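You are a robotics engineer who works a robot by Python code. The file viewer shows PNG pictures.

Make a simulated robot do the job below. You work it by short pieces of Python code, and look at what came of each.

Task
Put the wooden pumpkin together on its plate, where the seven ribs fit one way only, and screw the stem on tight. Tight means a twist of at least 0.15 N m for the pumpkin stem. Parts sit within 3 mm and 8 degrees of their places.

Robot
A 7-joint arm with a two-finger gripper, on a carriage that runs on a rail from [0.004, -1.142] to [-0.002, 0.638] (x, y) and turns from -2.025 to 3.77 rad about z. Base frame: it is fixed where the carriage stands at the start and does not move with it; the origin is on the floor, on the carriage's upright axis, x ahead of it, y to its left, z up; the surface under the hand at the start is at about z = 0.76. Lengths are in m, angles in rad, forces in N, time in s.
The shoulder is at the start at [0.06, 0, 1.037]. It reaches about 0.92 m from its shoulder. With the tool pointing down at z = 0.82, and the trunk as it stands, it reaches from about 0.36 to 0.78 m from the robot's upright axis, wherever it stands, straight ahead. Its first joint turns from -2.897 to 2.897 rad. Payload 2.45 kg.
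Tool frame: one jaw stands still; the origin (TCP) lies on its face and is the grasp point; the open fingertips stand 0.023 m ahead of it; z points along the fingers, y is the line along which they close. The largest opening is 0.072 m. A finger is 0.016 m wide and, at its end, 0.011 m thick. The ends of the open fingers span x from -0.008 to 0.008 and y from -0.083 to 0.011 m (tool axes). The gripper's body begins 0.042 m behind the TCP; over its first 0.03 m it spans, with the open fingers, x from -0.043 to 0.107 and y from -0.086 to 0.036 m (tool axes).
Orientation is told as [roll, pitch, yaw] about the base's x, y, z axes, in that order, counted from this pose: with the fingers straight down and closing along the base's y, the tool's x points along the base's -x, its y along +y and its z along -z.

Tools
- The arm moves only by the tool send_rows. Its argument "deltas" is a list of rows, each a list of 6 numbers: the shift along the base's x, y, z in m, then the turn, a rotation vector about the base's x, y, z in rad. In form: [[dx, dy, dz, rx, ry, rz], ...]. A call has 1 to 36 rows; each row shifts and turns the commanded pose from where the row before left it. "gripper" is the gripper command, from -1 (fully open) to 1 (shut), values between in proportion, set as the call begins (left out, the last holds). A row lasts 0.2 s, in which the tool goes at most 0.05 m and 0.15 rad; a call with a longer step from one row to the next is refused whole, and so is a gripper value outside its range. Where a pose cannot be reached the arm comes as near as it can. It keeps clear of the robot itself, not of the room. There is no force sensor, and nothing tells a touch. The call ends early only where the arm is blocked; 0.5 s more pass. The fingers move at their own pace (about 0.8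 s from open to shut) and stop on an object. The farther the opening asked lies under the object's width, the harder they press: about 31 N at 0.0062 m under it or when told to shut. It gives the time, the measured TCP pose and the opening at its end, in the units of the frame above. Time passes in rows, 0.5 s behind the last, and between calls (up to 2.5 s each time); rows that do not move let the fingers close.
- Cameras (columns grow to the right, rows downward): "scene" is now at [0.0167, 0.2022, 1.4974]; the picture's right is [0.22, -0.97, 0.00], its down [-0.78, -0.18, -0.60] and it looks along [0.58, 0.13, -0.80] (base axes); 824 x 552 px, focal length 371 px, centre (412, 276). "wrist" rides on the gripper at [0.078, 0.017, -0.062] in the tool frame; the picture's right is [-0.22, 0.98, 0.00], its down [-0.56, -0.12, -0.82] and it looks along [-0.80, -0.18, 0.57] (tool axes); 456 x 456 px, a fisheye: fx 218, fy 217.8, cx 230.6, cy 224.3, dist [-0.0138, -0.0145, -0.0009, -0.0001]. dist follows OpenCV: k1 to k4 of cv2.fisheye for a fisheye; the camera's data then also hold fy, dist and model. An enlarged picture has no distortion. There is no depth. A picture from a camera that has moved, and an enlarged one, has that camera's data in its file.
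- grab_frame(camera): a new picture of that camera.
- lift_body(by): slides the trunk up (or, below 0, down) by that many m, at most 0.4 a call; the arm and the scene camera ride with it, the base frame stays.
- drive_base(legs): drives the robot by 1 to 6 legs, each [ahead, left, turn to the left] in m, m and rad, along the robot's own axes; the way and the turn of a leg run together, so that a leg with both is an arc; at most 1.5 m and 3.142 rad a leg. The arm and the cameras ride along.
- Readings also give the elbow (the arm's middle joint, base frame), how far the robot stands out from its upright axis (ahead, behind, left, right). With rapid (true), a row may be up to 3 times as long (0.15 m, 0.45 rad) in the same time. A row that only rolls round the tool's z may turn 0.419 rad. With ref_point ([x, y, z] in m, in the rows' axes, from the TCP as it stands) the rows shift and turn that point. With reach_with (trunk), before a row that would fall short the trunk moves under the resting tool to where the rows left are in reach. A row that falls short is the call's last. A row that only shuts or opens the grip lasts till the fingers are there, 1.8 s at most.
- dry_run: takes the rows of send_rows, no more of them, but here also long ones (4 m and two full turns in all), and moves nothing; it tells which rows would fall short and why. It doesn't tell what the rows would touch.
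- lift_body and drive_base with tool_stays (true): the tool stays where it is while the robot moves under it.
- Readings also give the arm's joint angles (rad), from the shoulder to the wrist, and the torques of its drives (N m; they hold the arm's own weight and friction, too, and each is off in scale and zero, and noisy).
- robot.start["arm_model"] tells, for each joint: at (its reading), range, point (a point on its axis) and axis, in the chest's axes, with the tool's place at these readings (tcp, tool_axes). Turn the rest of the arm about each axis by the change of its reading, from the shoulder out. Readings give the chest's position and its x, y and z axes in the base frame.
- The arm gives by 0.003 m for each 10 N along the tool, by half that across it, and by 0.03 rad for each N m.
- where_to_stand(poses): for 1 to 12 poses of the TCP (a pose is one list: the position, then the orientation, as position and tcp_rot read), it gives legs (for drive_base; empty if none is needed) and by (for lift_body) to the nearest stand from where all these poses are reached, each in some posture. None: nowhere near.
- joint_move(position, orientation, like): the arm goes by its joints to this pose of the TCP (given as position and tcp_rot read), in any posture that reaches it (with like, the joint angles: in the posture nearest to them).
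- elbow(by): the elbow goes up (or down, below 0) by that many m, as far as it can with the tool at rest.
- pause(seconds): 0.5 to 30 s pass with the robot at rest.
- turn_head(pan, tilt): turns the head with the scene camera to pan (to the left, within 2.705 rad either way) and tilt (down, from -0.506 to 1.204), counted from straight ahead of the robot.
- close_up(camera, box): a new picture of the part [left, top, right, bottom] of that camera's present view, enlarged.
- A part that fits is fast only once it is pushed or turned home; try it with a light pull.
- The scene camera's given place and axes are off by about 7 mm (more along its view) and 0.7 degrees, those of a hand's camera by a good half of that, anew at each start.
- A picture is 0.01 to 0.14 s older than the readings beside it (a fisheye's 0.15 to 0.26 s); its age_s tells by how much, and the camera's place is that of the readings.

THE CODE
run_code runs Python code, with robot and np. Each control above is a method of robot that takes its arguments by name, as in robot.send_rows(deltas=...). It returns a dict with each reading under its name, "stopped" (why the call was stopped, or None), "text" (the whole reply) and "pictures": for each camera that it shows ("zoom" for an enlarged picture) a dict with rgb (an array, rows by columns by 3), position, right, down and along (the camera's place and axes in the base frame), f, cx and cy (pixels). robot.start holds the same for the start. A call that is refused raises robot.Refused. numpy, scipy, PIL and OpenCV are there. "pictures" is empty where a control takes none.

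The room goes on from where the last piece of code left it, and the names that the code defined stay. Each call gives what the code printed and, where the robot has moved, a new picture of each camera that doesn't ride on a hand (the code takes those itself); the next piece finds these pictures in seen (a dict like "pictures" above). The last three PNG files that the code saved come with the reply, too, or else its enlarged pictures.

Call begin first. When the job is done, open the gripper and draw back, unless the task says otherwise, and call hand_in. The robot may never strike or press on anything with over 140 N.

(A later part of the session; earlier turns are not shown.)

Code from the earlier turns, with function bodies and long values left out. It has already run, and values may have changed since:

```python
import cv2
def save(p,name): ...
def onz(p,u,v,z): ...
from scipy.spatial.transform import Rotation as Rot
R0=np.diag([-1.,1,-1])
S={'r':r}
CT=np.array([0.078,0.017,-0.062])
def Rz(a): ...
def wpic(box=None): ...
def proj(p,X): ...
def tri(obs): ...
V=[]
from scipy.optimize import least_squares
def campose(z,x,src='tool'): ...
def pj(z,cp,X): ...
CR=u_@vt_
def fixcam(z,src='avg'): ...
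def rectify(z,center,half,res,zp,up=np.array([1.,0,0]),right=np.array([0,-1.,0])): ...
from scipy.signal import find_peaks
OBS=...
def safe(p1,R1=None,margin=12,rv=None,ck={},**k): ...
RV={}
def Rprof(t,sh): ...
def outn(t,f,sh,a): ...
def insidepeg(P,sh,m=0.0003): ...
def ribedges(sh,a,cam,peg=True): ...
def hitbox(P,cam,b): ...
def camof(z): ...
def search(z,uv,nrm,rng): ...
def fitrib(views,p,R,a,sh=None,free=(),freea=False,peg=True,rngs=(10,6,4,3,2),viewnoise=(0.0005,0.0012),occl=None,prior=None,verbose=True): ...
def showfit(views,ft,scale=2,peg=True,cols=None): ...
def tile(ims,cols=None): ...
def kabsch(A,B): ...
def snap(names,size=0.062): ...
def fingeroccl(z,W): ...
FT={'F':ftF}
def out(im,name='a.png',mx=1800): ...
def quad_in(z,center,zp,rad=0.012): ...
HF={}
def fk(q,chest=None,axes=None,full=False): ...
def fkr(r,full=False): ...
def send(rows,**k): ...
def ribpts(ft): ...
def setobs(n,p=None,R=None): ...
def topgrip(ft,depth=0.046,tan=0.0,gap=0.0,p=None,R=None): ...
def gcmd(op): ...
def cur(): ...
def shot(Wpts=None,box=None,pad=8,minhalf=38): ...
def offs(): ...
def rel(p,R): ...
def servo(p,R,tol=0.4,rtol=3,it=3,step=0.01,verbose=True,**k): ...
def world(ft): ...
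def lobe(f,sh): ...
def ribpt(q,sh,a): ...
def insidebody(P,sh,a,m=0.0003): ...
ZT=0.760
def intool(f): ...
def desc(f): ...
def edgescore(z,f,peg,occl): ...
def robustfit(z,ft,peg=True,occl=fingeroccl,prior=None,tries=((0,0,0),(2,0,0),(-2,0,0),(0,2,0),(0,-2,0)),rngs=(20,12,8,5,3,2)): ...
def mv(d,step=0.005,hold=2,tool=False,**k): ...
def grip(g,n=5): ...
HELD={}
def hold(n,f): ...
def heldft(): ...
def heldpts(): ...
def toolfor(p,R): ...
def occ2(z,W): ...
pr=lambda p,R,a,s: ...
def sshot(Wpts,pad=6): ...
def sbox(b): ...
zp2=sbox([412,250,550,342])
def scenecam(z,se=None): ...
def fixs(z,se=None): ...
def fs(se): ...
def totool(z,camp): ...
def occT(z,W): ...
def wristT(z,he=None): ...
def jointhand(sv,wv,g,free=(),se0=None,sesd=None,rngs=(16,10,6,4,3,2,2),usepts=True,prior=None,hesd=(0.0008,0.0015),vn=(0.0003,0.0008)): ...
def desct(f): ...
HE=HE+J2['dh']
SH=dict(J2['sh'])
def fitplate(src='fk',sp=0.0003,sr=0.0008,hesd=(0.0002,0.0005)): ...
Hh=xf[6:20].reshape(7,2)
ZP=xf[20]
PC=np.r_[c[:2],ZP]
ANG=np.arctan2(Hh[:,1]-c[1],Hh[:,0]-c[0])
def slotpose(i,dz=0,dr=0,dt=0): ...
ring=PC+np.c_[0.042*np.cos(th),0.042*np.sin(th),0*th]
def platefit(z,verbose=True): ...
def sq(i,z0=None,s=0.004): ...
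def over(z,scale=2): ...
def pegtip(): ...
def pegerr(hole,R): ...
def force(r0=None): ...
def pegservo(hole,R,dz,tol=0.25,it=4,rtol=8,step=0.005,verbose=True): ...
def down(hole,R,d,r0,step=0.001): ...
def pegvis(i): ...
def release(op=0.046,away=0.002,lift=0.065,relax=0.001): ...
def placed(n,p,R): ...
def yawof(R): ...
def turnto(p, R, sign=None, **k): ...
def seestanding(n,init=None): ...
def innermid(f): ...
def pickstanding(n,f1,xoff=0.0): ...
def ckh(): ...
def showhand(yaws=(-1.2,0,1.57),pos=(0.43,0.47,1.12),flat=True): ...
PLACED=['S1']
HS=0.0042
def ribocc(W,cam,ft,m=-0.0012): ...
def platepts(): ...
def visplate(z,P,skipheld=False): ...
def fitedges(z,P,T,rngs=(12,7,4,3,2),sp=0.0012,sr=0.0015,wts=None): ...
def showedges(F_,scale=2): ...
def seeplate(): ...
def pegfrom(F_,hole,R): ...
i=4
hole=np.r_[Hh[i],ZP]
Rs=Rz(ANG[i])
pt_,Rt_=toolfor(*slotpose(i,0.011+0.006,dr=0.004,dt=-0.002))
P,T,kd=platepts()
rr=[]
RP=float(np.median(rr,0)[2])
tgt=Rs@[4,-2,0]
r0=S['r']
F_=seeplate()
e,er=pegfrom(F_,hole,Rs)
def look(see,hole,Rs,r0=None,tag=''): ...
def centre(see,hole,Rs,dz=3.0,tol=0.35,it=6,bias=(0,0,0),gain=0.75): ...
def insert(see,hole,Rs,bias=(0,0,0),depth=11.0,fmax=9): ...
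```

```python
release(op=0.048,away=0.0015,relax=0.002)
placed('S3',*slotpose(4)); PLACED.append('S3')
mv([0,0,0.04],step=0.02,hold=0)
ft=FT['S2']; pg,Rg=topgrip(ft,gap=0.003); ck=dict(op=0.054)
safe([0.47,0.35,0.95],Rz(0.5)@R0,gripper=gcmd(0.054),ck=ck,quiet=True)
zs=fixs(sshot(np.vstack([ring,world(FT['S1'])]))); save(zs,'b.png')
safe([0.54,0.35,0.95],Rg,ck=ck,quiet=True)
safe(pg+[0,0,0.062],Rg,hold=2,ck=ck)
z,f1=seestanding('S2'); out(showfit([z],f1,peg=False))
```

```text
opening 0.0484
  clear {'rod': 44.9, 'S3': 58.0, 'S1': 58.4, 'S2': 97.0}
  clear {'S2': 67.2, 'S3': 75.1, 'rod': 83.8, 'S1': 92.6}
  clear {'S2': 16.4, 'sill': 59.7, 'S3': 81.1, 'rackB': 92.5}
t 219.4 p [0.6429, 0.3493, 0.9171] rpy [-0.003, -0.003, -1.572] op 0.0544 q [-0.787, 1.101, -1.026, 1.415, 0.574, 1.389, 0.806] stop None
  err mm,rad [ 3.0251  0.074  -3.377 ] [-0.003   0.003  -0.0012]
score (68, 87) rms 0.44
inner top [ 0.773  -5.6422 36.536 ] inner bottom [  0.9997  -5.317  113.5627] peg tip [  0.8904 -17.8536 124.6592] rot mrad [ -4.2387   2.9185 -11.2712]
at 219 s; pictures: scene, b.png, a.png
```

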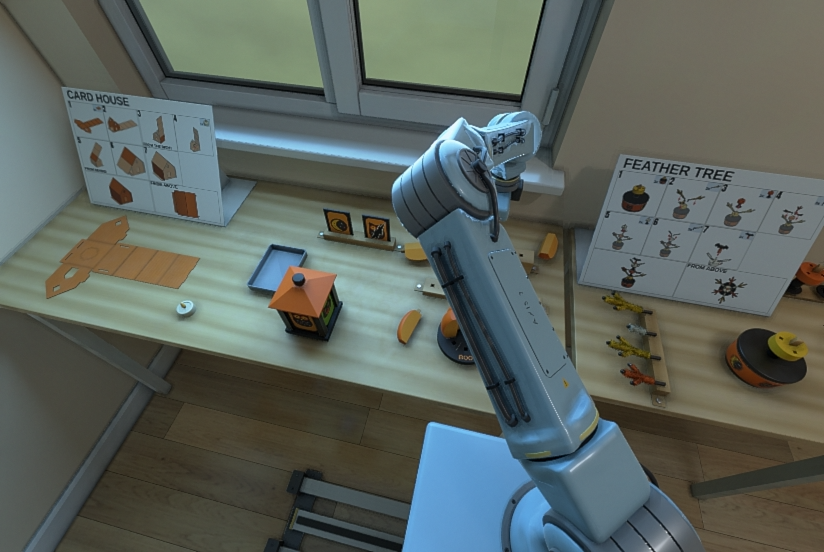

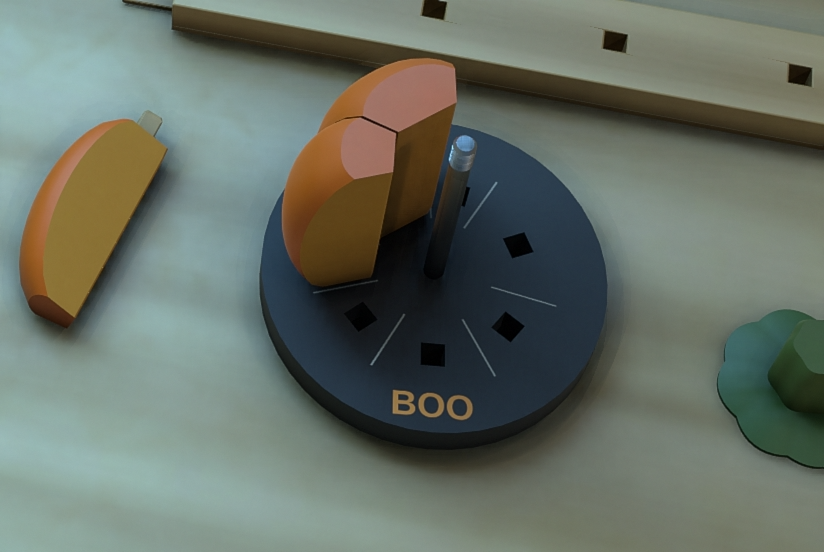

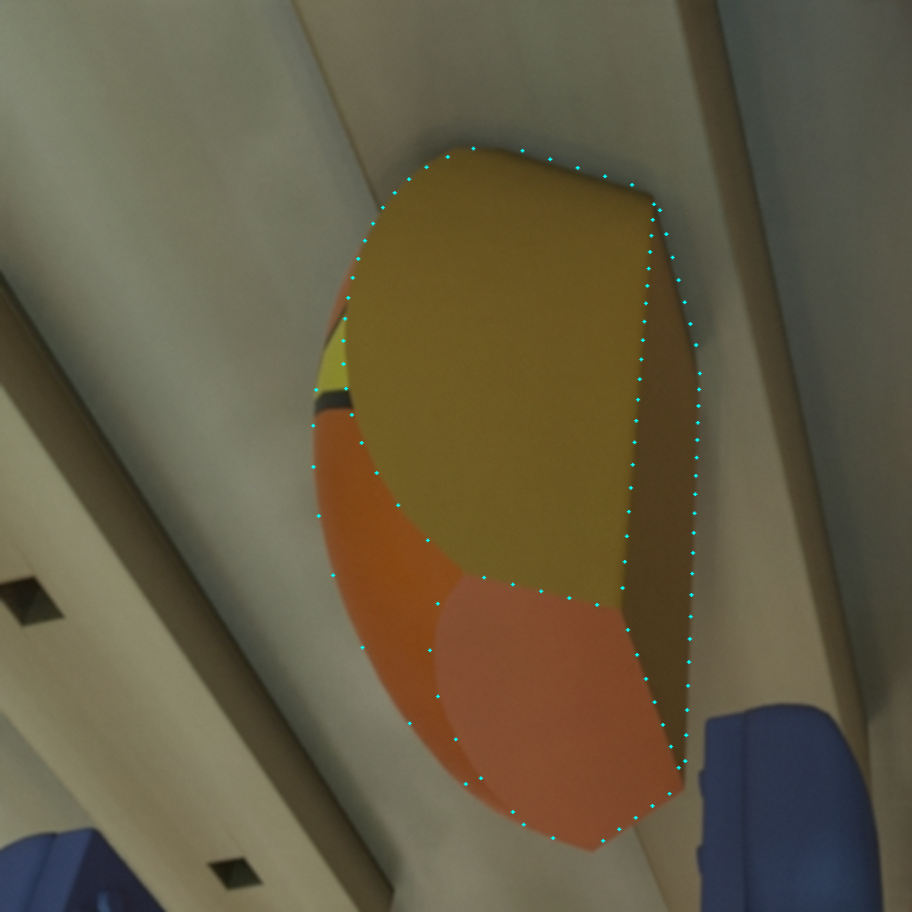

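```python
pickstanding('S2',f1)
ims=[]
for n in('h1','h4'):
    for z in RV[n]:
        zz=fixcam(z); im=rectify(zz,HF[n],0.03,0.0001,0.7795); ims.append(im)
        q=quad_in(zz,HF[n],0.7795,0.014)
        g=cv2.GaussianBlur(im.astype(np.float32),(0,0),1.5); 
        a=np.linalg.norm(np.diff(g[:,250:350].mean(1),axis=0),axis=1); b=np.linalg.norm(np.diff(g[250:350].mean(0),axis=0),axis=1)
        pa,_=find_peaks(a,height=0.6,distance=15); pb,_=find_peaks(b,height=0.6,distance=15)
        d=(q[0]-HF[n])*1000
        print(n,'x',np.round((299-pa)*0.1-d[0],1),'y',np.round((299-pb)*0.1-d[1],1))
out(tile(ims,3),'b.png')
```

```text
score (48, 59) rms 0.43
inner top [ -1.8445  -1.7236 -21.1258] inner bottom [-1.4903 -1.6208 55.9011] peg tip [ -1.5289 -14.19    66.9612] rot mrad [-1.3504  4.5935 -7.1052]
opening 0.0415
opening 0.0346
score (48, 56) rms 0.42
inner top [  0.0673   0.3892 -23.7371] inner bottom [ 0.4721  0.4822 53.2895] peg tip [  0.5612 -12.0887  64.3475] rot mrad [-1.2006  5.2559  2.4669]
h1 x [ 24.4  22.2  19.    4.2  -0.6  -2.9  -4.4  -8.9 -20.  -23.  -26.3 -27.8] y [26.6 22.5 19.1  4.3 -1.7 -4.4]
h1 x [ 25.6  23.2  21.3  19.2   4.2   1.   -1.3  -4.4  -8.6 -19.8 -23.5 -25.4] y [29.5 26.1 23.1 19.7  4.3 -0.4 -4.3]
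h1 x [ 28.6  26.8  24.6  22.8  19.6   4.2  -4.4  -8.9 -19.8 -22.3 -24.6 -26.6 -28.4] y [28.1 25.3 23.2 19.7  4.2 -0.9 -4.3]
h4 x [ 24.3  22.4  19.6   4.4  -0.3  -4.1 -11.9 -19.6 -25.9] y [  4.1  -4.4 -29.6]
h4 x [ 24.5  22.1  19.6   4.4   2.2  -4.1 -12.3 -19.6 -21.1 -24.1 -27. ] y [ 4.2 -0.7 -2.9 -4.4]
h4 x [ 25.8  22.9  19.9   4.4  -4.2 -12.5 -19.5 -21.4 -23.2] y [  4.1   0.2  -4.4 -29.8 -31.5]
at 224 s; pictures: scene, a.png, b.png
```

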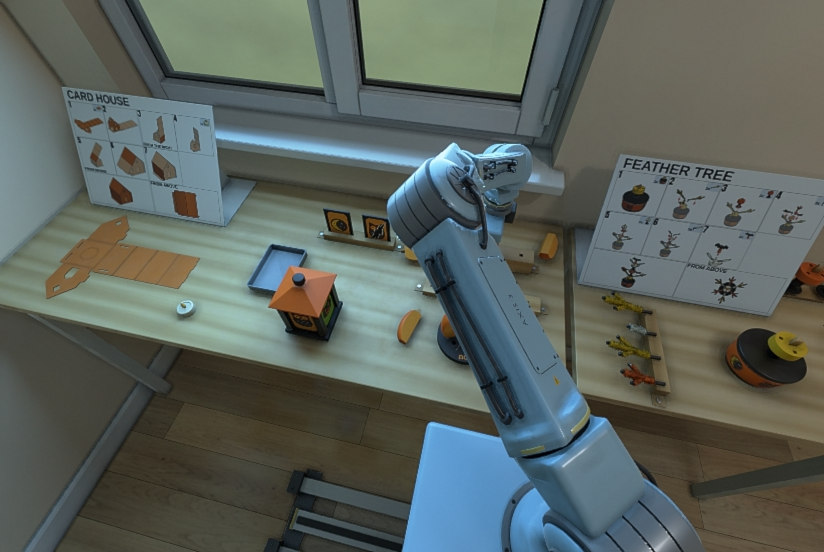

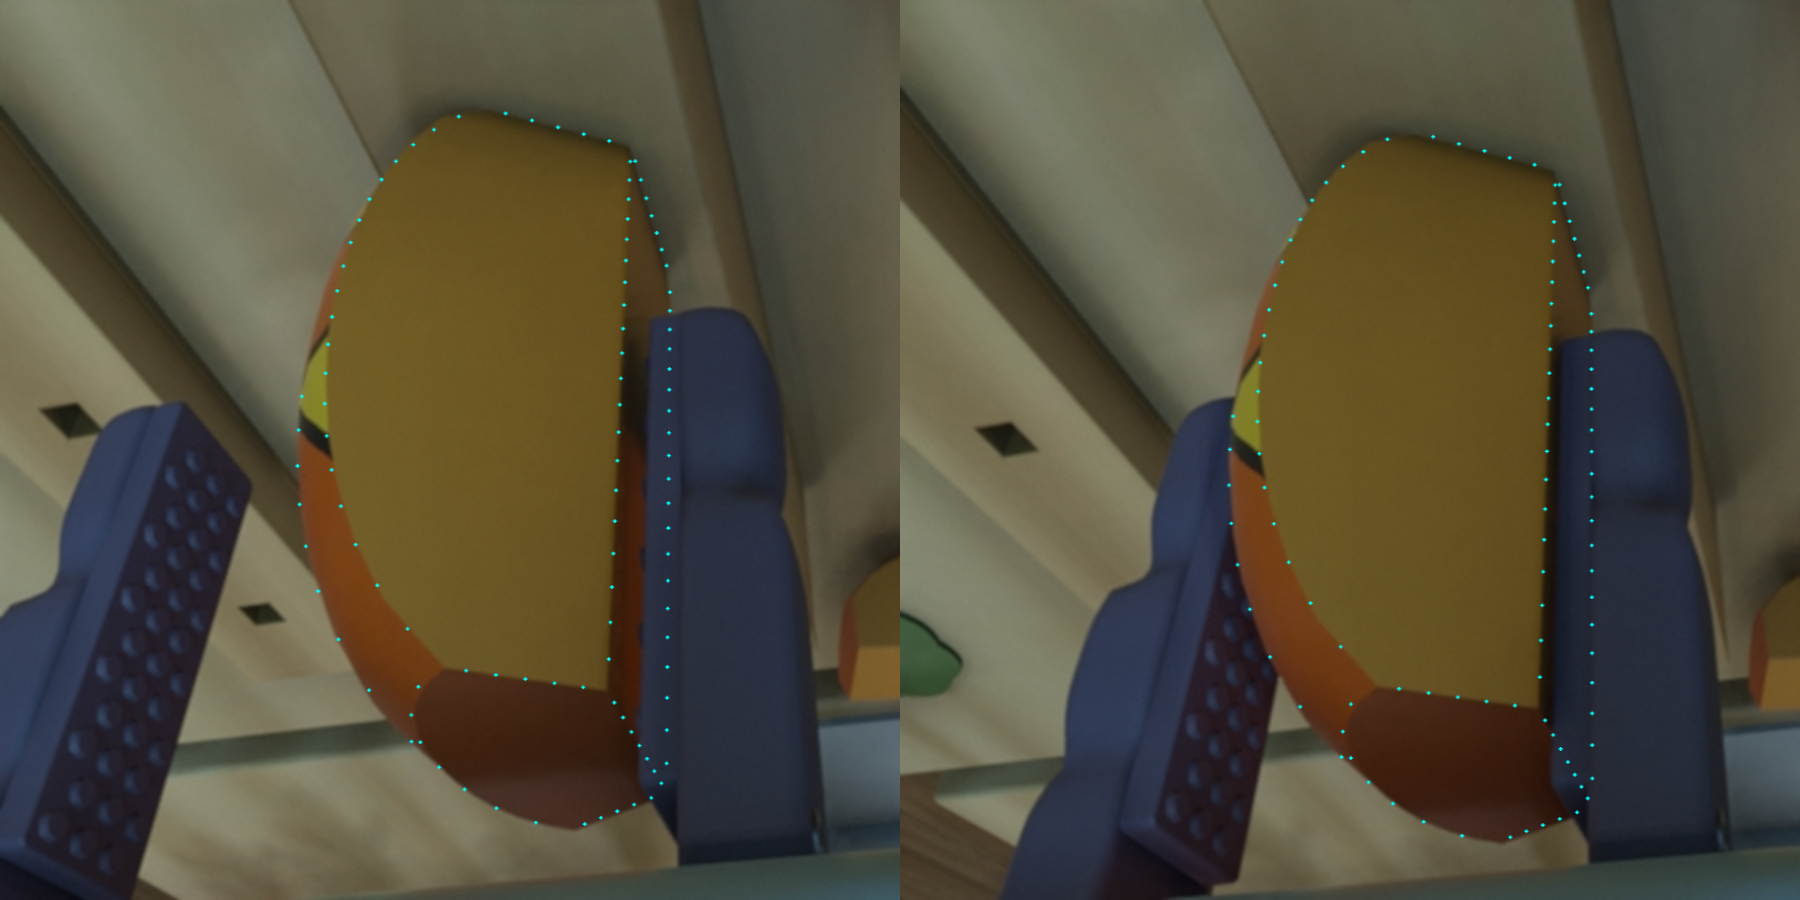

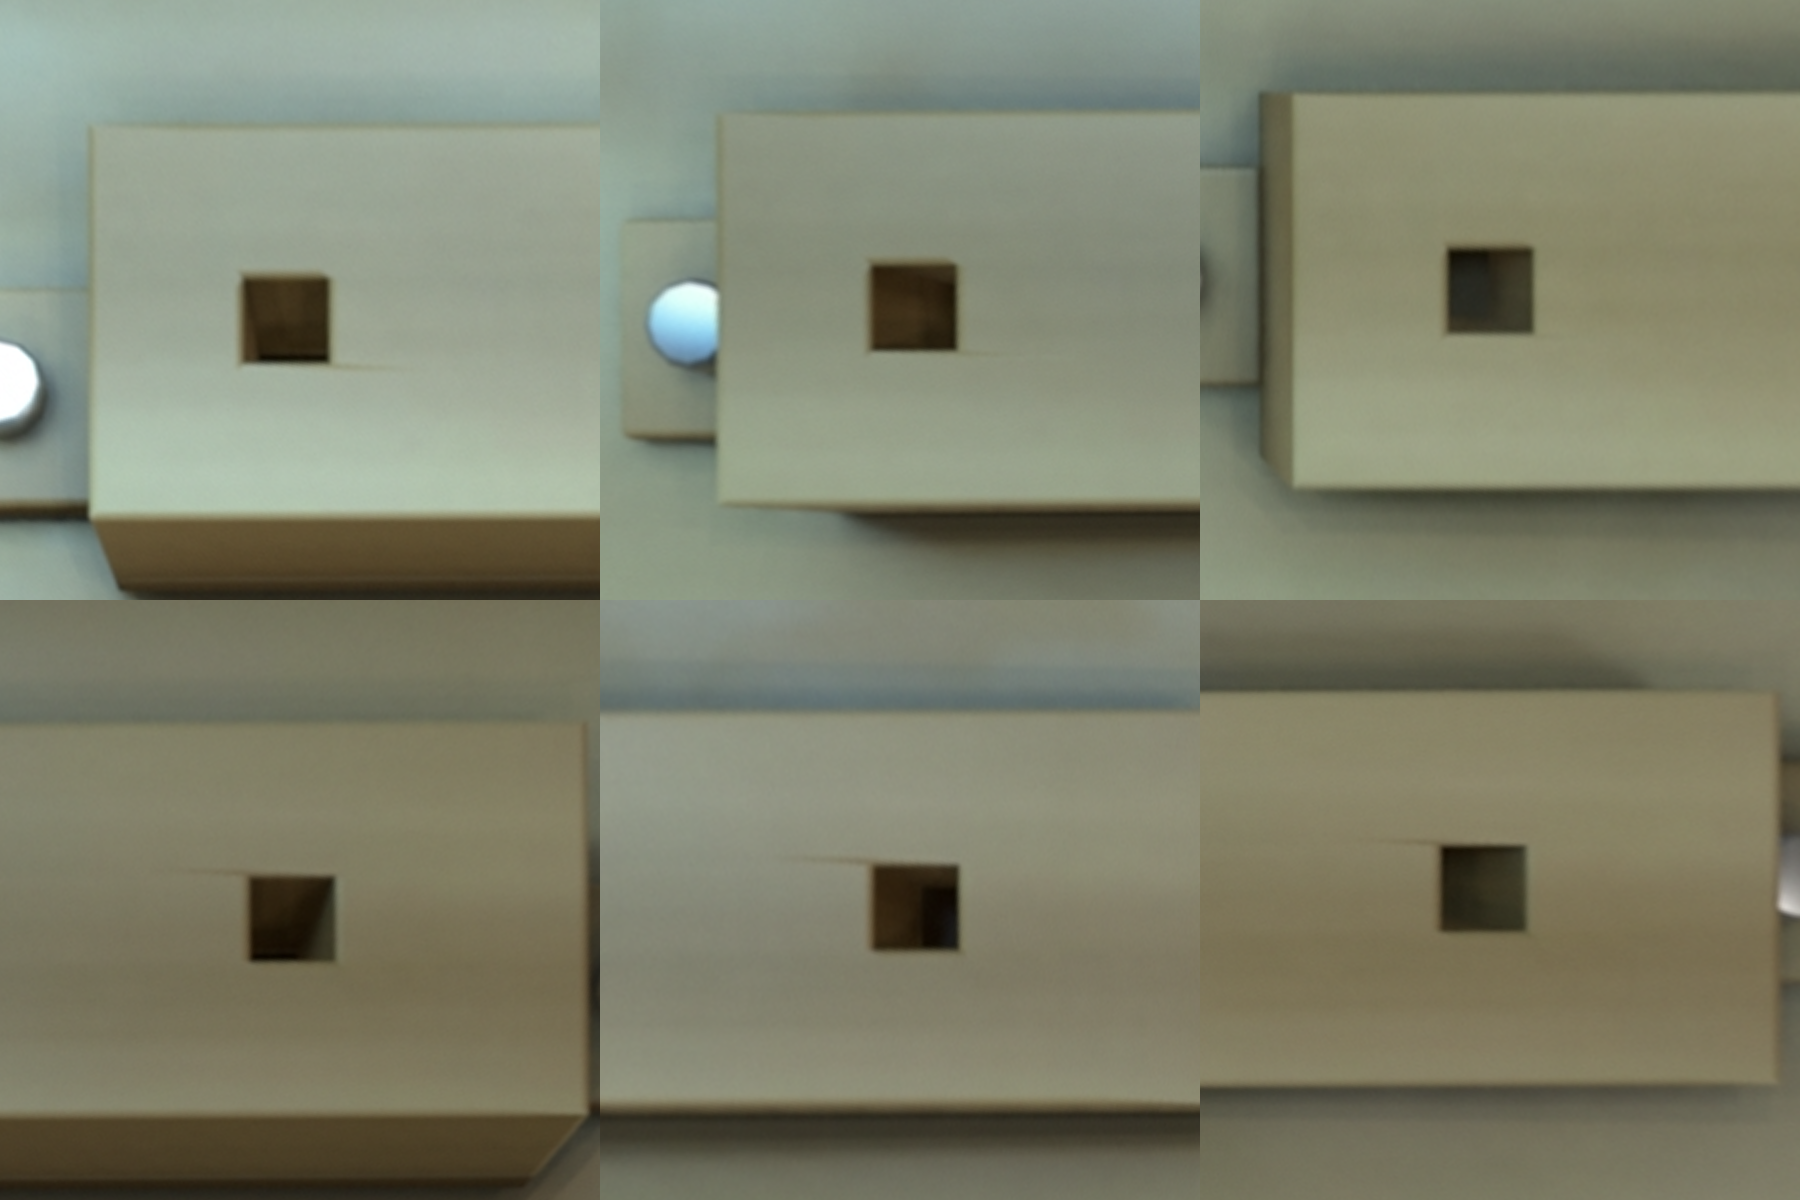

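```python
for n in('h1','h2','h3','h4'):
    obs=[]
    for z in RV[n]:
        zz=fixcam(z); q=quad_in(zz,HF[n],0.779,0.014); obs.append((zz,*proj(zz,q[0])[0]))
    HF[n],res=tri(obs); print(n,HF[n],res)
ZF=float(np.mean([h[2] for h in HF.values()])); RKY=0.003
for n in HF: HF[n][2]=ZF; HF[n][0]=0.5087-(HF[n][1]-0.35)*RKY
def rackpts(H,hw=0.0196,e1=0.0195,e4=0.0297):
    P=[];T=[];kd=[]; R=Rz(RKY); hs=list(H.values())
    for c_ in hs:
        for k in range(4):
            Rk=R@Rz(k*np.pi/2)
            for u in(-0.0024,0,0.0024): P.append(c_+Rk@[0.00425,u,0]);T.append(Rk[:,1]);kd.append(0)
    L=np.linalg.norm(hs[0]-hs[-1])
    for y in np.arange(-L-e4+0.003,e1-0.002,0.004):
        for s in(-1,1): P.append(hs[0]+R@[s*hw,y,0]);T.append(R[:,1]);kd.append(1)
    for x in np.arange(-0.016,0.0161,0.004):
        P.append(hs[0]+R@[x,e1,0]);T.append(R[:,0]);kd.append(1); P.append(hs[-1]+R@[x,-e4,0]);T.append(R[:,0]);kd.append(1)
    return np.array(P),np.array(T),np.array(kd)
STAGED=[]
def seerack(hn,H=None,rad=0.10,**kw):
    H=H or HF
    def see():
        P,T,kd=rackpts(H,**kw); tp=cur(); cam=tp[0]+tp[1]@(CT+HE[:3]); z0=dict(position=cam,avg=tp,op=S['r']['opening'])
        dirs=(P-cam)/np.linalg.norm(P-cam,axis=1)[:,None]
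        vis=~fingeroccl(z0,P)&(np.linalg.norm(P-H[hn],axis=1)<rad)&(dirs@(tp[1]@CR[:,2])>np.cos(0.98))
        if HELD: vis&=~ribocc(P,cam,heldft(),-0.003)
        for n in STAGED+PLACED: vis&=~ribocc(P,cam,FT[n],-0.003)
        P,T,kd=P[vis],T[vis],kd[vis]; z=shot(P,pad=5,minhalf=45); F_=fitedges(z,P,T); F_['kind']=kd; return F_
    return see
mv([0,0,0.018],step=0.005,hold=0); mv([0,0,0.08],step=0.025,hold=0)
safe([0.50,0.40,1.05],Rz(-0.6)@R0,ck=ckh(),quiet=True)
J=showhand(yaws=(0.3,1.57))
def holepose(h,R,dz=0): return np.array(h)+[0,0,dz]-R@[SH['px'],0,0],R
hole=HF['h1']; Rs=Rz(RKY)
pt_,Rt_=toolfor(*holepose(hole,Rs,0.011+0.012))
safe(pt_+[0,0,0.06],Rt_,ck=ckh(),quiet=True)
safe(pt_,Rt_,ck=ckh(),margin=8,step=0.015,hold=1)
see=seerack('h1'); look(see,hole,Rs); print(S['F']['x']*1000); out(showedges(S['F']),'b.png')
```

```text
h1 [0.5085 0.4591 0.7762] [0.91 0.34 0.99]
h2 [0.5086 0.379  0.7763] [0.91 0.33 0.97]
h3 [0.5091 0.3102 0.7759] [0.23 0.42 0.57]
h4 [0.5093 0.24   0.7757] [0.3  0.53 0.67]
  clear {'rackB': 93.5, 'sill': 94.1, 'B': 110.3, 'wall': 128.0}
  clear {'S3': 140.6, 'rod': 149.4, 'S1': 154.0, 'rackF': 210.0}
  clear {'S1': 206.4, 'S3': 207.7, 'rod': 210.6, 'lantern': 218.1}
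inner top [  0.0673   0.3892 -23.7371] inner bottom [ 0.4721  0.4822 53.2895] peg tip [  0.5612 -12.0887  64.3475] rot mrad [-1.2006  5.2559  2.4669]
n [101, 106, 67] rms 0.51 {} sd [0.23 0.17 0.22] [1.2 1.6 2.1] 
 se [-1.3525  4.1533  0.8981 -7.7829  1.1908  2.57  ] dh [-0.0222  0.0452  0.0076  0.0198  0.0044 -0.0537]
inner top [  0.1024   0.5706 -23.7269] inner bottom [ 0.3169  0.4964 53.3005] peg tip [  0.3176 -12.0985  64.3315] rot mrad [ 0.9609  2.786  -2.3878]
[-0.0057 -0.0991 -0.2124  0.179   0.1434  0.0522]
  clear {'S3': 58.2, 'rackF': 68.0, 'L': 75.6, 'S1': 86.1}
  clear {'rackF': 8.0, 'table': 28.0, 'L': 40.0, 'S3': 40.6}
t 236.4 p [0.4985, 0.4594, 0.8507] rpy [0.004, -0.003, 1.569] op 0.0346 q [-0.698, 0.81, -0.215, 1.82, 0.145, 0.634, -1.45] stop None
  err mm,rad [ 2.1639  0.1376 -1.6195] [ 0.0002  0.003  -0.0024]
 peg r,t,z [ 1.32  0.27 10.21] rot [-1.4  2.5 -2.8] good 45/60 F None dz -1.8
[-0.0265  0.936   0.0873  0.1095  0.0645  0.378 ]
at 236 s; pictures: scene, a.png, b.png
```

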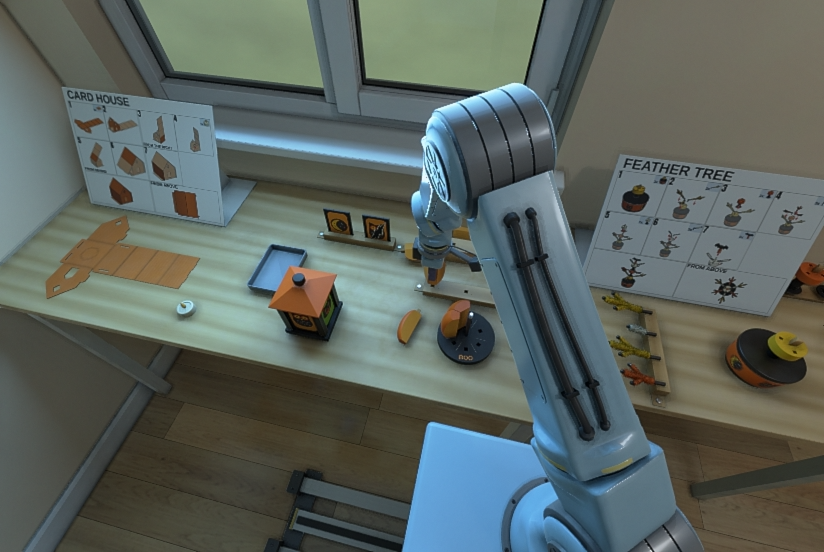

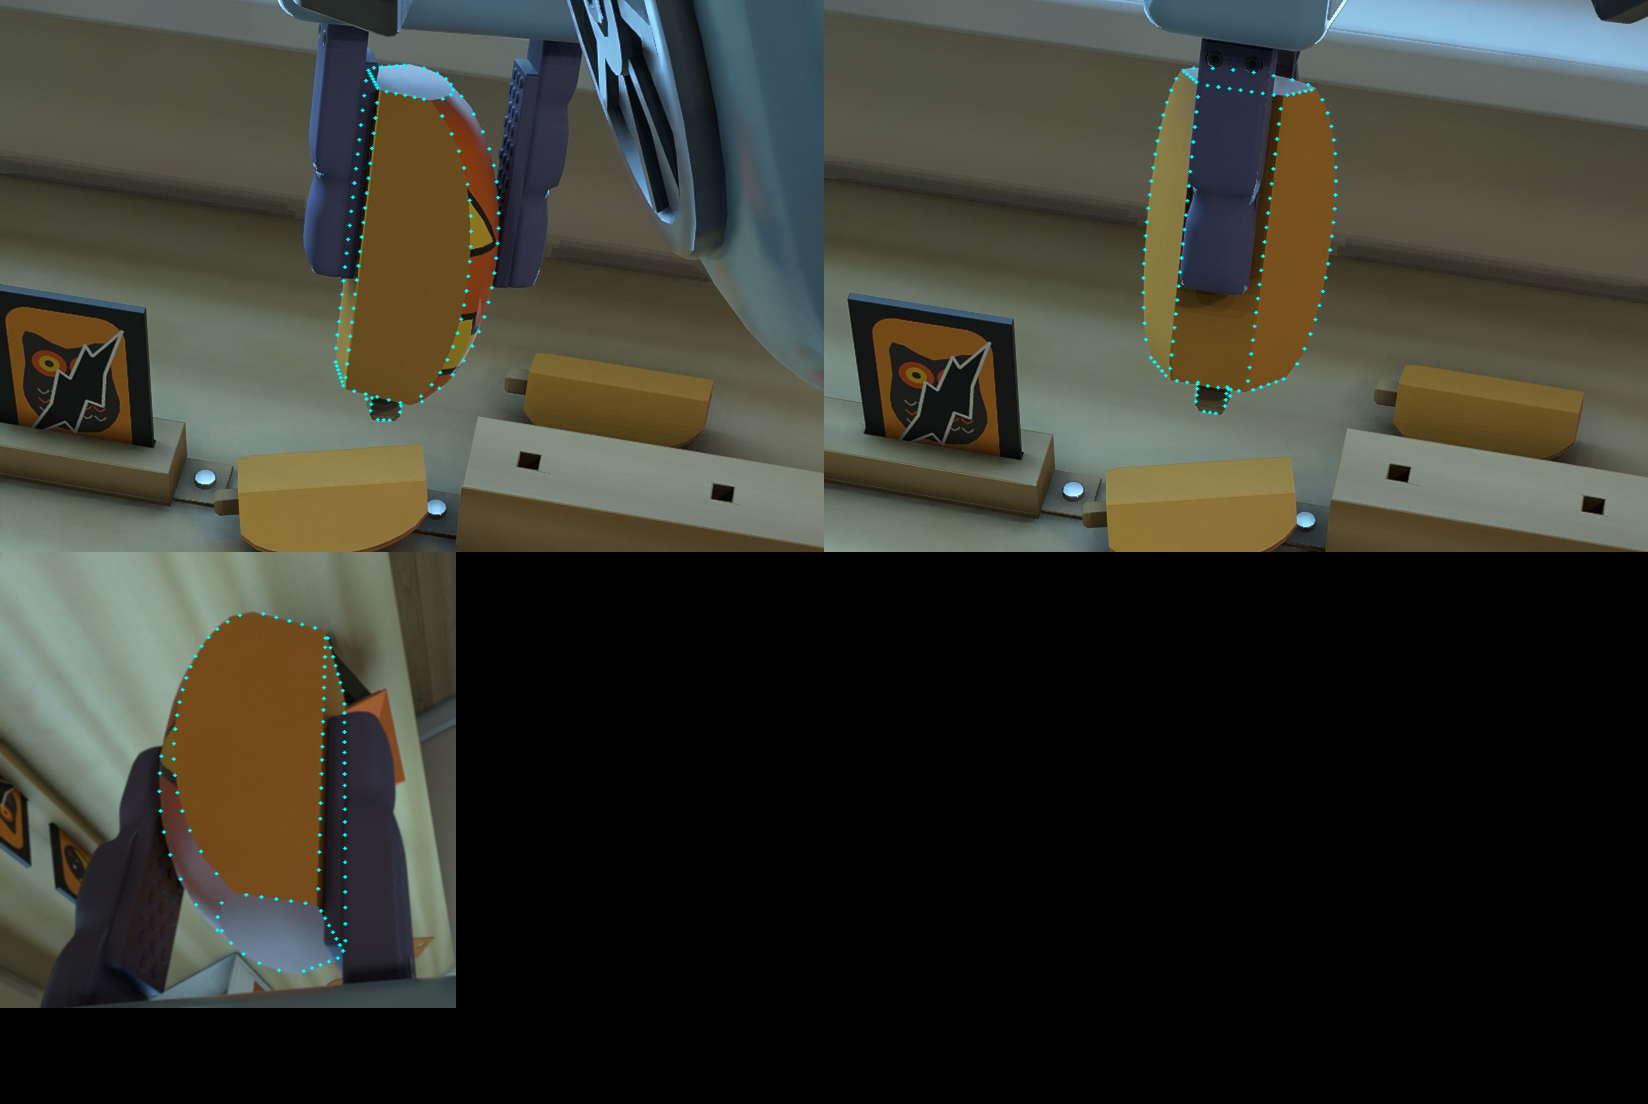

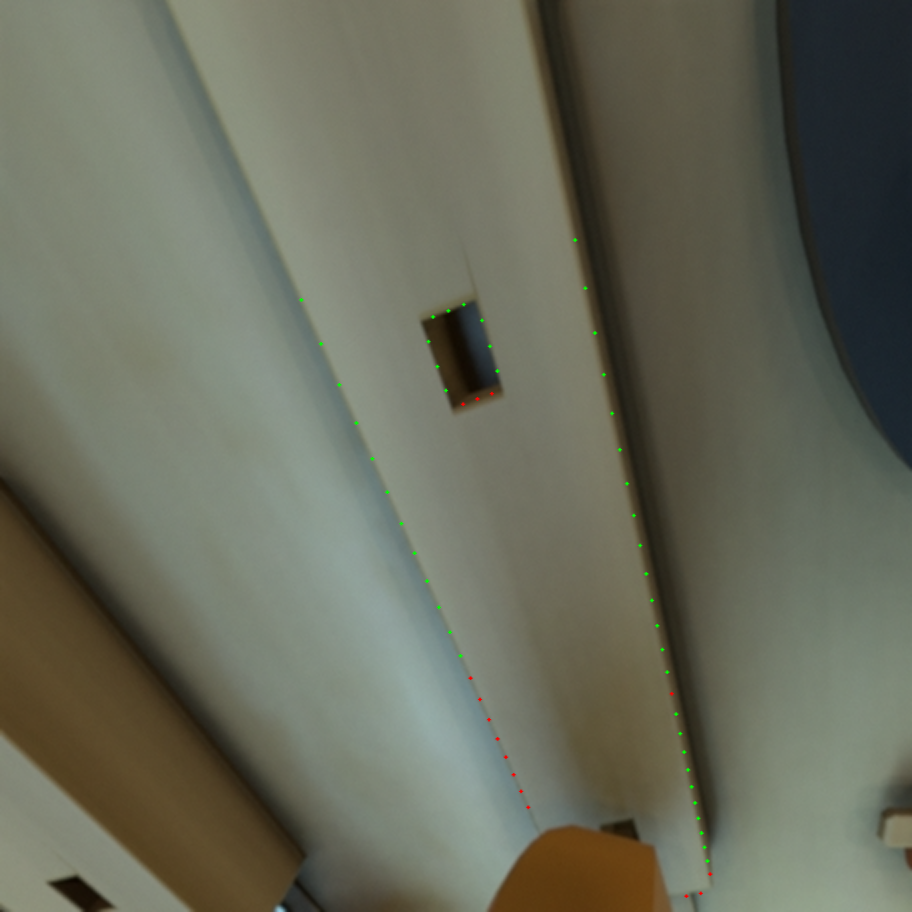

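```python
for n in HF: print('scene',n,quad_in(fixs(zp2),HF[n],ZF,0.014))
mv([0,0,0.035],step=0.02,hold=2)
z=shot(np.array([HF['h1'],HF['h2']]),pad=14)
for n in('h1','h2'): print('wrist',n,quad_in(z,HF[n],ZF,0.012),HF[n])
for n in ('h1','h2'):
    zz=shot(np.array([HF[n]])); print('wrist',n,quad_in(zz,HF[n],ZF,0.012))
save(z,'a.png')
```

```text
scene h1 (array([0.5103, 0.4591, 0.776 ]), (9.4, 9.5, 0.0))
scene h2 (array([0.5103, 0.3794, 0.776 ]), (9.1, 9.3, 0.0))
scene h3 (array([0.5107, 0.3096, 0.776 ]), (9.2, 9.3, 0.0))
scene h4 (array([0.5108, 0.2397, 0.776 ]), (9.0, 9.2, 0.0))
wrist h1 (array([0.508 , 0.4594, 0.776 ]), (9.3, 9.4, 0.0)) [0.5084 0.4591 0.776 ]
wrist h2 (array([0.508 , 0.3794, 0.776 ]), (8.9, 9.3, 0.0)) [0.5086 0.379  0.776 ]
wrist h1 (array([0.508 , 0.4594, 0.776 ]), (9.3, 9.3, 0.0))
wrist h2 (array([0.508 , 0.3793, 0.776 ]), (8.9, 9.3, 0.0))
at 237 s; pictures: scene, a.png
```

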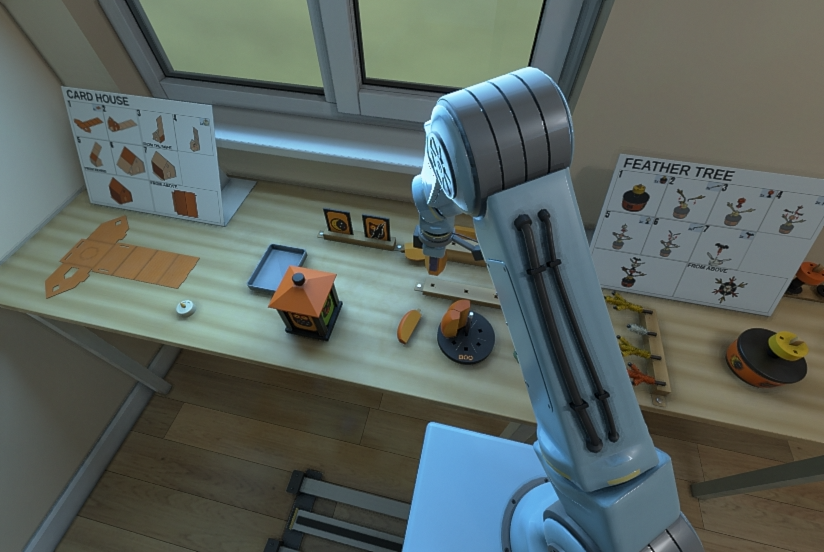

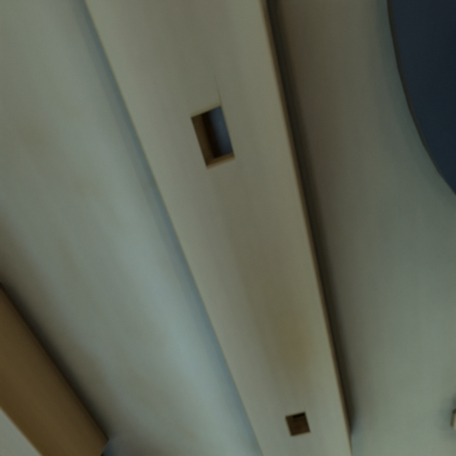

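```python
for n,y in zip(('h1','h2','h3','h4'),(0.4592,0.3793,0.3095,0.2396)): HF[n][1]=y
_rackpts=rackpts
def rackpts(H,hw=0.0199,e1=0.0198,e4=0.0301):
    P,T,kd=_rackpts(H,hw,e1,e4); hs=np.array(list(H.values()))
    for j in np.nonzero(kd==0)[0]:
        c_=hs[np.argmin(np.linalg.norm(hs-P[j],axis=1))]; P[j]=c_+(P[j]-c_)*(0.00445/0.00425)
    return P,T,kd
OBS['rackF']=(0.488,0.53,0.21,0.48,ZT,0.7765)
hole=HF['h1']; e,er=look(see,hole,Rs); mv([-e[0]/1000,-e[1]/1000,-(e[2]-5)/1000],step=0.012,hold=1)
centre(see,hole,Rs)
ok=insert(see,hole,Rs); out(showedges(S['F']),'b.png')
```

```text
peg r,t,z [ 0.3  -0.9  45.54] rot [-0.3  2.3 -2.2] good 77/78 F None dz -1.4
c peg r,t,z [ 0.03 -0.13  4.06] rot [-1.8  4.7 -2.8] good 46/59 F None dz -2.9
i peg r,t,z [ 0.02 -0.12  4.06] rot [-1.8  4.7 -2.7] good 47/59 F None dz -2.9
i peg r,t,z [-0.5   0.56  3.66] rot [-1.5  3.2 -1. ] good 50/60 F [0. 0. 0.] dz -1.7
i peg r,t,z [-0.24 -0.24  1.65] rot [-2.1  3.6 -2.6] good 48/60 F [-1.2 -0.4  0.9] dz -1.1
i peg r,t,z [-0.35 -0.27 -0.3 ] rot [-0.7  3.5 -1.7] good 45/59 F [-1.1 -0.3  1.5] dz -1.4
i peg r,t,z [-0.27 -0.06 -2.64] rot [-1.2  4.2  0.2] good 50/59 F [0.4 0.4 0. ] dz -1.9
i peg r,t,z [ 0.77 -0.08 -5.93] rot [-1.8  2.8 -2.9] good 47/58 F [0.5 0.6 0.1] dz -2.5
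i peg r,t,z [ 0.52 -0.06 -9.17] rot [-1.   2.8 -0.5] good 44/56 F [-0.6  0.  -0.3] dz -2.2
i peg r,t,z [ 0.67  0.01 -9.98] rot [ 0.1  0.3 -3.7] good 41/57 F [-2.5  0.5 -0.2] dz -1.0
i peg r,t,z [  0.48   0.69 -10.07] rot [-0.1 -0.5 -1.7] good 43/57 F [-1.2  0.3 -1.3] dz 0.4
i peg r,t,z [  0.5    0.67 -10.26] rot [-1.1 -1.1 -1.5] good 45/56 F [-0.5  0.4 -5.6] dz 1.1
i peg r,t,z [  0.48   0.67 -10.24] rot [-0.9 -2.  -1.1] good 46/56 F [-1.1 -0.  -7.4] dz 2.7
seated 4.1
at 247 s; pictures: scene, b.png
```

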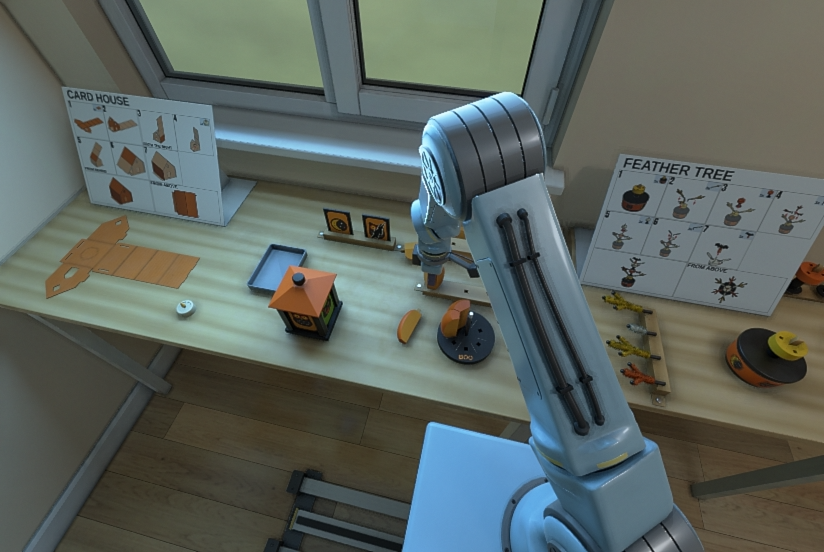

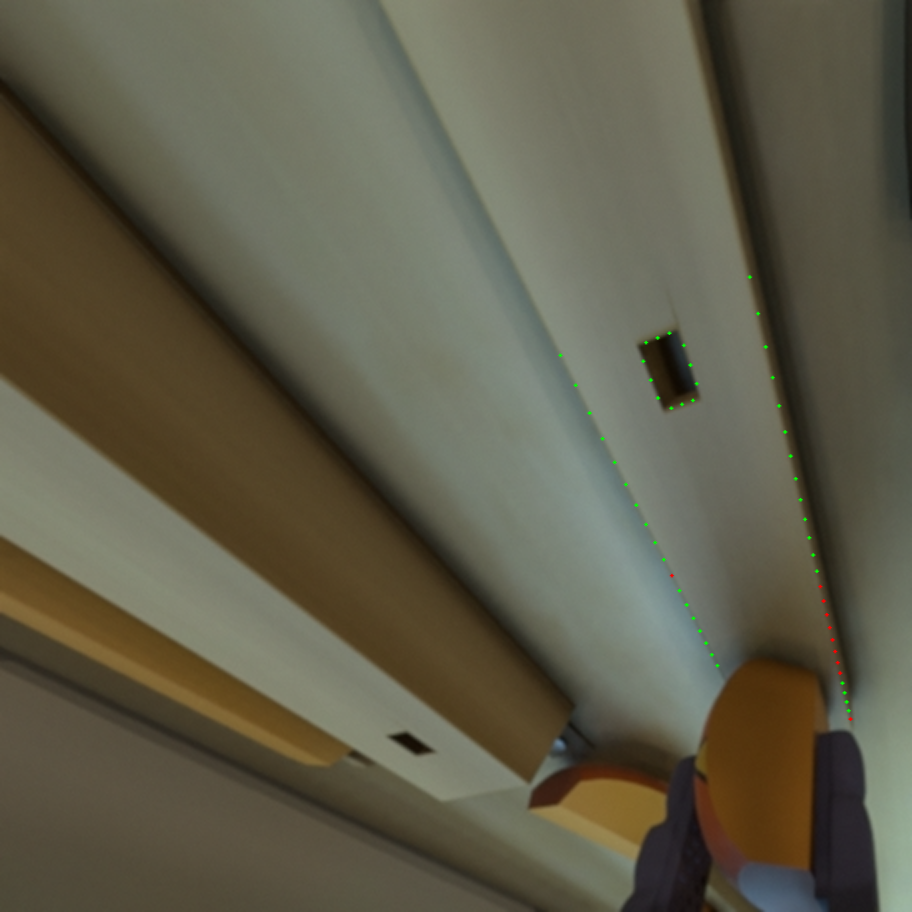

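```python
release(op=0.048,away=0.002,relax=0.002)
for n in HF: HF[n][2]=0.7767
placed('S2',*holepose(HF['h1'],Rs)); STAGED.append('S2')
mv([0,0,0.04],step=0.02,hold=0)
SW=[]
def full():
    z=wpic(); z['avg']=cur(); z['op']=S['r']['opening']; p,Rc=campose(z,HE,'avg'); z['position']=p; z['right'],z['down'],z['along']=Rc.T; return z
HB={'b1':np.array([0.6236,0.4289,0.805]),'b2':np.array([0.624,0.3492,0.805]),'b3':np.array([0.624,0.2633,0.805])}
BV={n:[] for n in list(HB)+['B','Rr','sill']}
sillc=np.array([0.745,0.20,0.92])
def survey(names):
    for n in names:
        BV[n].append(shot(np.array([HB[n]]),minhalf=45) if n in HB else (shot(np.array([sillc]),minhalf=45) if n=='sill' else shot(world(FT[n]))))
ck=dict(op=0.048)
safe([0.62,0.40,0.935],Rz(1.57)@R0,ck=ck,hold=2,quiet=True); survey(['b1','b2','B'])
safe([0.62,0.27,0.935],Rz(1.57)@R0,ck=ck,hold=2,quiet=True); survey(['b2','b3','B'])
safe([0.63,0.26,0.935],Rz(0)@R0,ck=ck,hold=2,quiet=True); survey(['b3','Rr','sill'])
safe([0.63,0.40,0.935],Rz(0)@R0,ck=ck,hold=2,quiet=True); survey(['b1','b2','B'])
safe([0.66,0.44,0.935],Rz(-1.57)@R0,ck=ck,hold=2,quiet=True); survey(['b1','b2','B','sill'])
safe([0.67,0.26,0.935],Rz(-1.57)@R0,ck=ck,hold=2,quiet=True); survey(['b3','Rr','sill'])
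safe([0.67,0.23,0.935],Rz(-0.7)@R0,ck=ck,hold=2,quiet=True); survey(['Rr','sill'])
out(tile([z['rgb'] for z in BV['sill']],2),'a.png')
for n in HB:
    obs=[]
    for z in BV[n]:
        q=quad_in(z,HB[n],0.805,0.014); print(n,q)
        if q: obs.append((z,*proj(z,q[0])[0]))
    if len(obs)>1: print('  ->',tri(obs))
for n in('B','Rr'):
    ft=FT[n]; f=fitrib(BV[n],ft['p'],ft['R'],ft['a'],sh=SH,occl=fingeroccl,viewnoise=(0.0007,0.0015),rngs=(14,10,6,4,3,2)); print(n,f['p'],f['R'].T.ravel(),(f['p']-ft['p'])*1000,world(f)[:,2].min()); ft['new']=f
out(tile([showfit(BV[n],FT[n]['new'],scale=1,cols=4) for n in('B','Rr')],1),'b.png')
```

```text
opening 0.0475
  clear {'sill': 48.1, 'S2': 57.6, 'S3': 82.2, 'rackB': 106.6}
  clear {'sill': 48.1, 'board3': 62.5, 'board4': 77.9, 'board2': 82.0}
  clear {'sill': 39.2, 'board4': 53.7, 'board3': 54.5, 'board5': 68.5}
  clear {'board4': 69.5, 'board3': 70.1, 'sill': 76.1, 'board5': 82.9}
  clear {'sill': 48.9, 'S2': 86.6, 'wall': 95.0, 'rackB': 107.0}
  clear {'sill': 41.9, 'wall': 85.0, 'board5': 87.2, 'board4': 89.6}
  clear {'sill': 35.7, 'board3': 37.6, 'board4': 45.6, 'board2': 53.2}
b1 (array([0.6232, 0.4288, 0.805 ]), (9.3, 9.2, 0.0))
b1 (array([0.623 , 0.4294, 0.805 ]), (9.4, 9.2, 0.0))
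b1 (array([0.6239, 0.4309, 0.805 ]), (9.0, 9.1, 0.0))
  -> (array([0.6235, 0.4298, 0.8033]), array([0.1 , 0.41, 0.33]))
b2 (array([0.6233, 0.35  , 0.805 ]), (9.0, 9.1, 0.0))
b2 None
b2 (array([0.6232, 0.3498, 0.805 ]), (9.0, 9.1, 0.0))
b2 (array([0.6244, 0.3513, 0.805 ]), (8.9, 8.9, 0.0))
  -> (array([0.6237, 0.3499, 0.8037]), array([0.41, 0.5 , 0.34]))
b3 (array([0.6231, 0.2653, 0.805 ]), (9.1, 9.1, 0.0))
b3 (array([0.6226, 0.2649, 0.805 ]), (8.9, 8.9, 0.0))
b3 (array([0.6248, 0.2659, 0.805 ]), (8.9, 9.0, 0.0))
  -> (array([0.6236, 0.2653, 0.8033]), array([0.73, 0.61, 0.6 ]))
n 431 rms 0.51 width 44.35 +-  {} sd mm [0.4  0.39 0.4 ] rad [0.002  0.0024 0.0012]
B [0.6955 0.4387 0.8126] [-0.2072 -0.0565 -0.9767  0.9766 -0.0709 -0.2031 -0.0577 -0.9959  0.0698] [-1.5511  1.069  -0.2764] 0.7594320350935446
n 353 rms 0.5 width 48.43 +-  {} sd mm [0.45 0.45 0.45] rad [0.0017 0.0021 0.0014]
Rr [0.7272 0.1961 0.8127] [-0.1204 -0.2184 -0.9684 -0.2216 -0.945   0.2406 -0.9677  0.2435  0.0654] [-0.3179  1.4617  0.0703] 0.7594485229308932
at 266 s; pictures: scene, a.png, b.png
```

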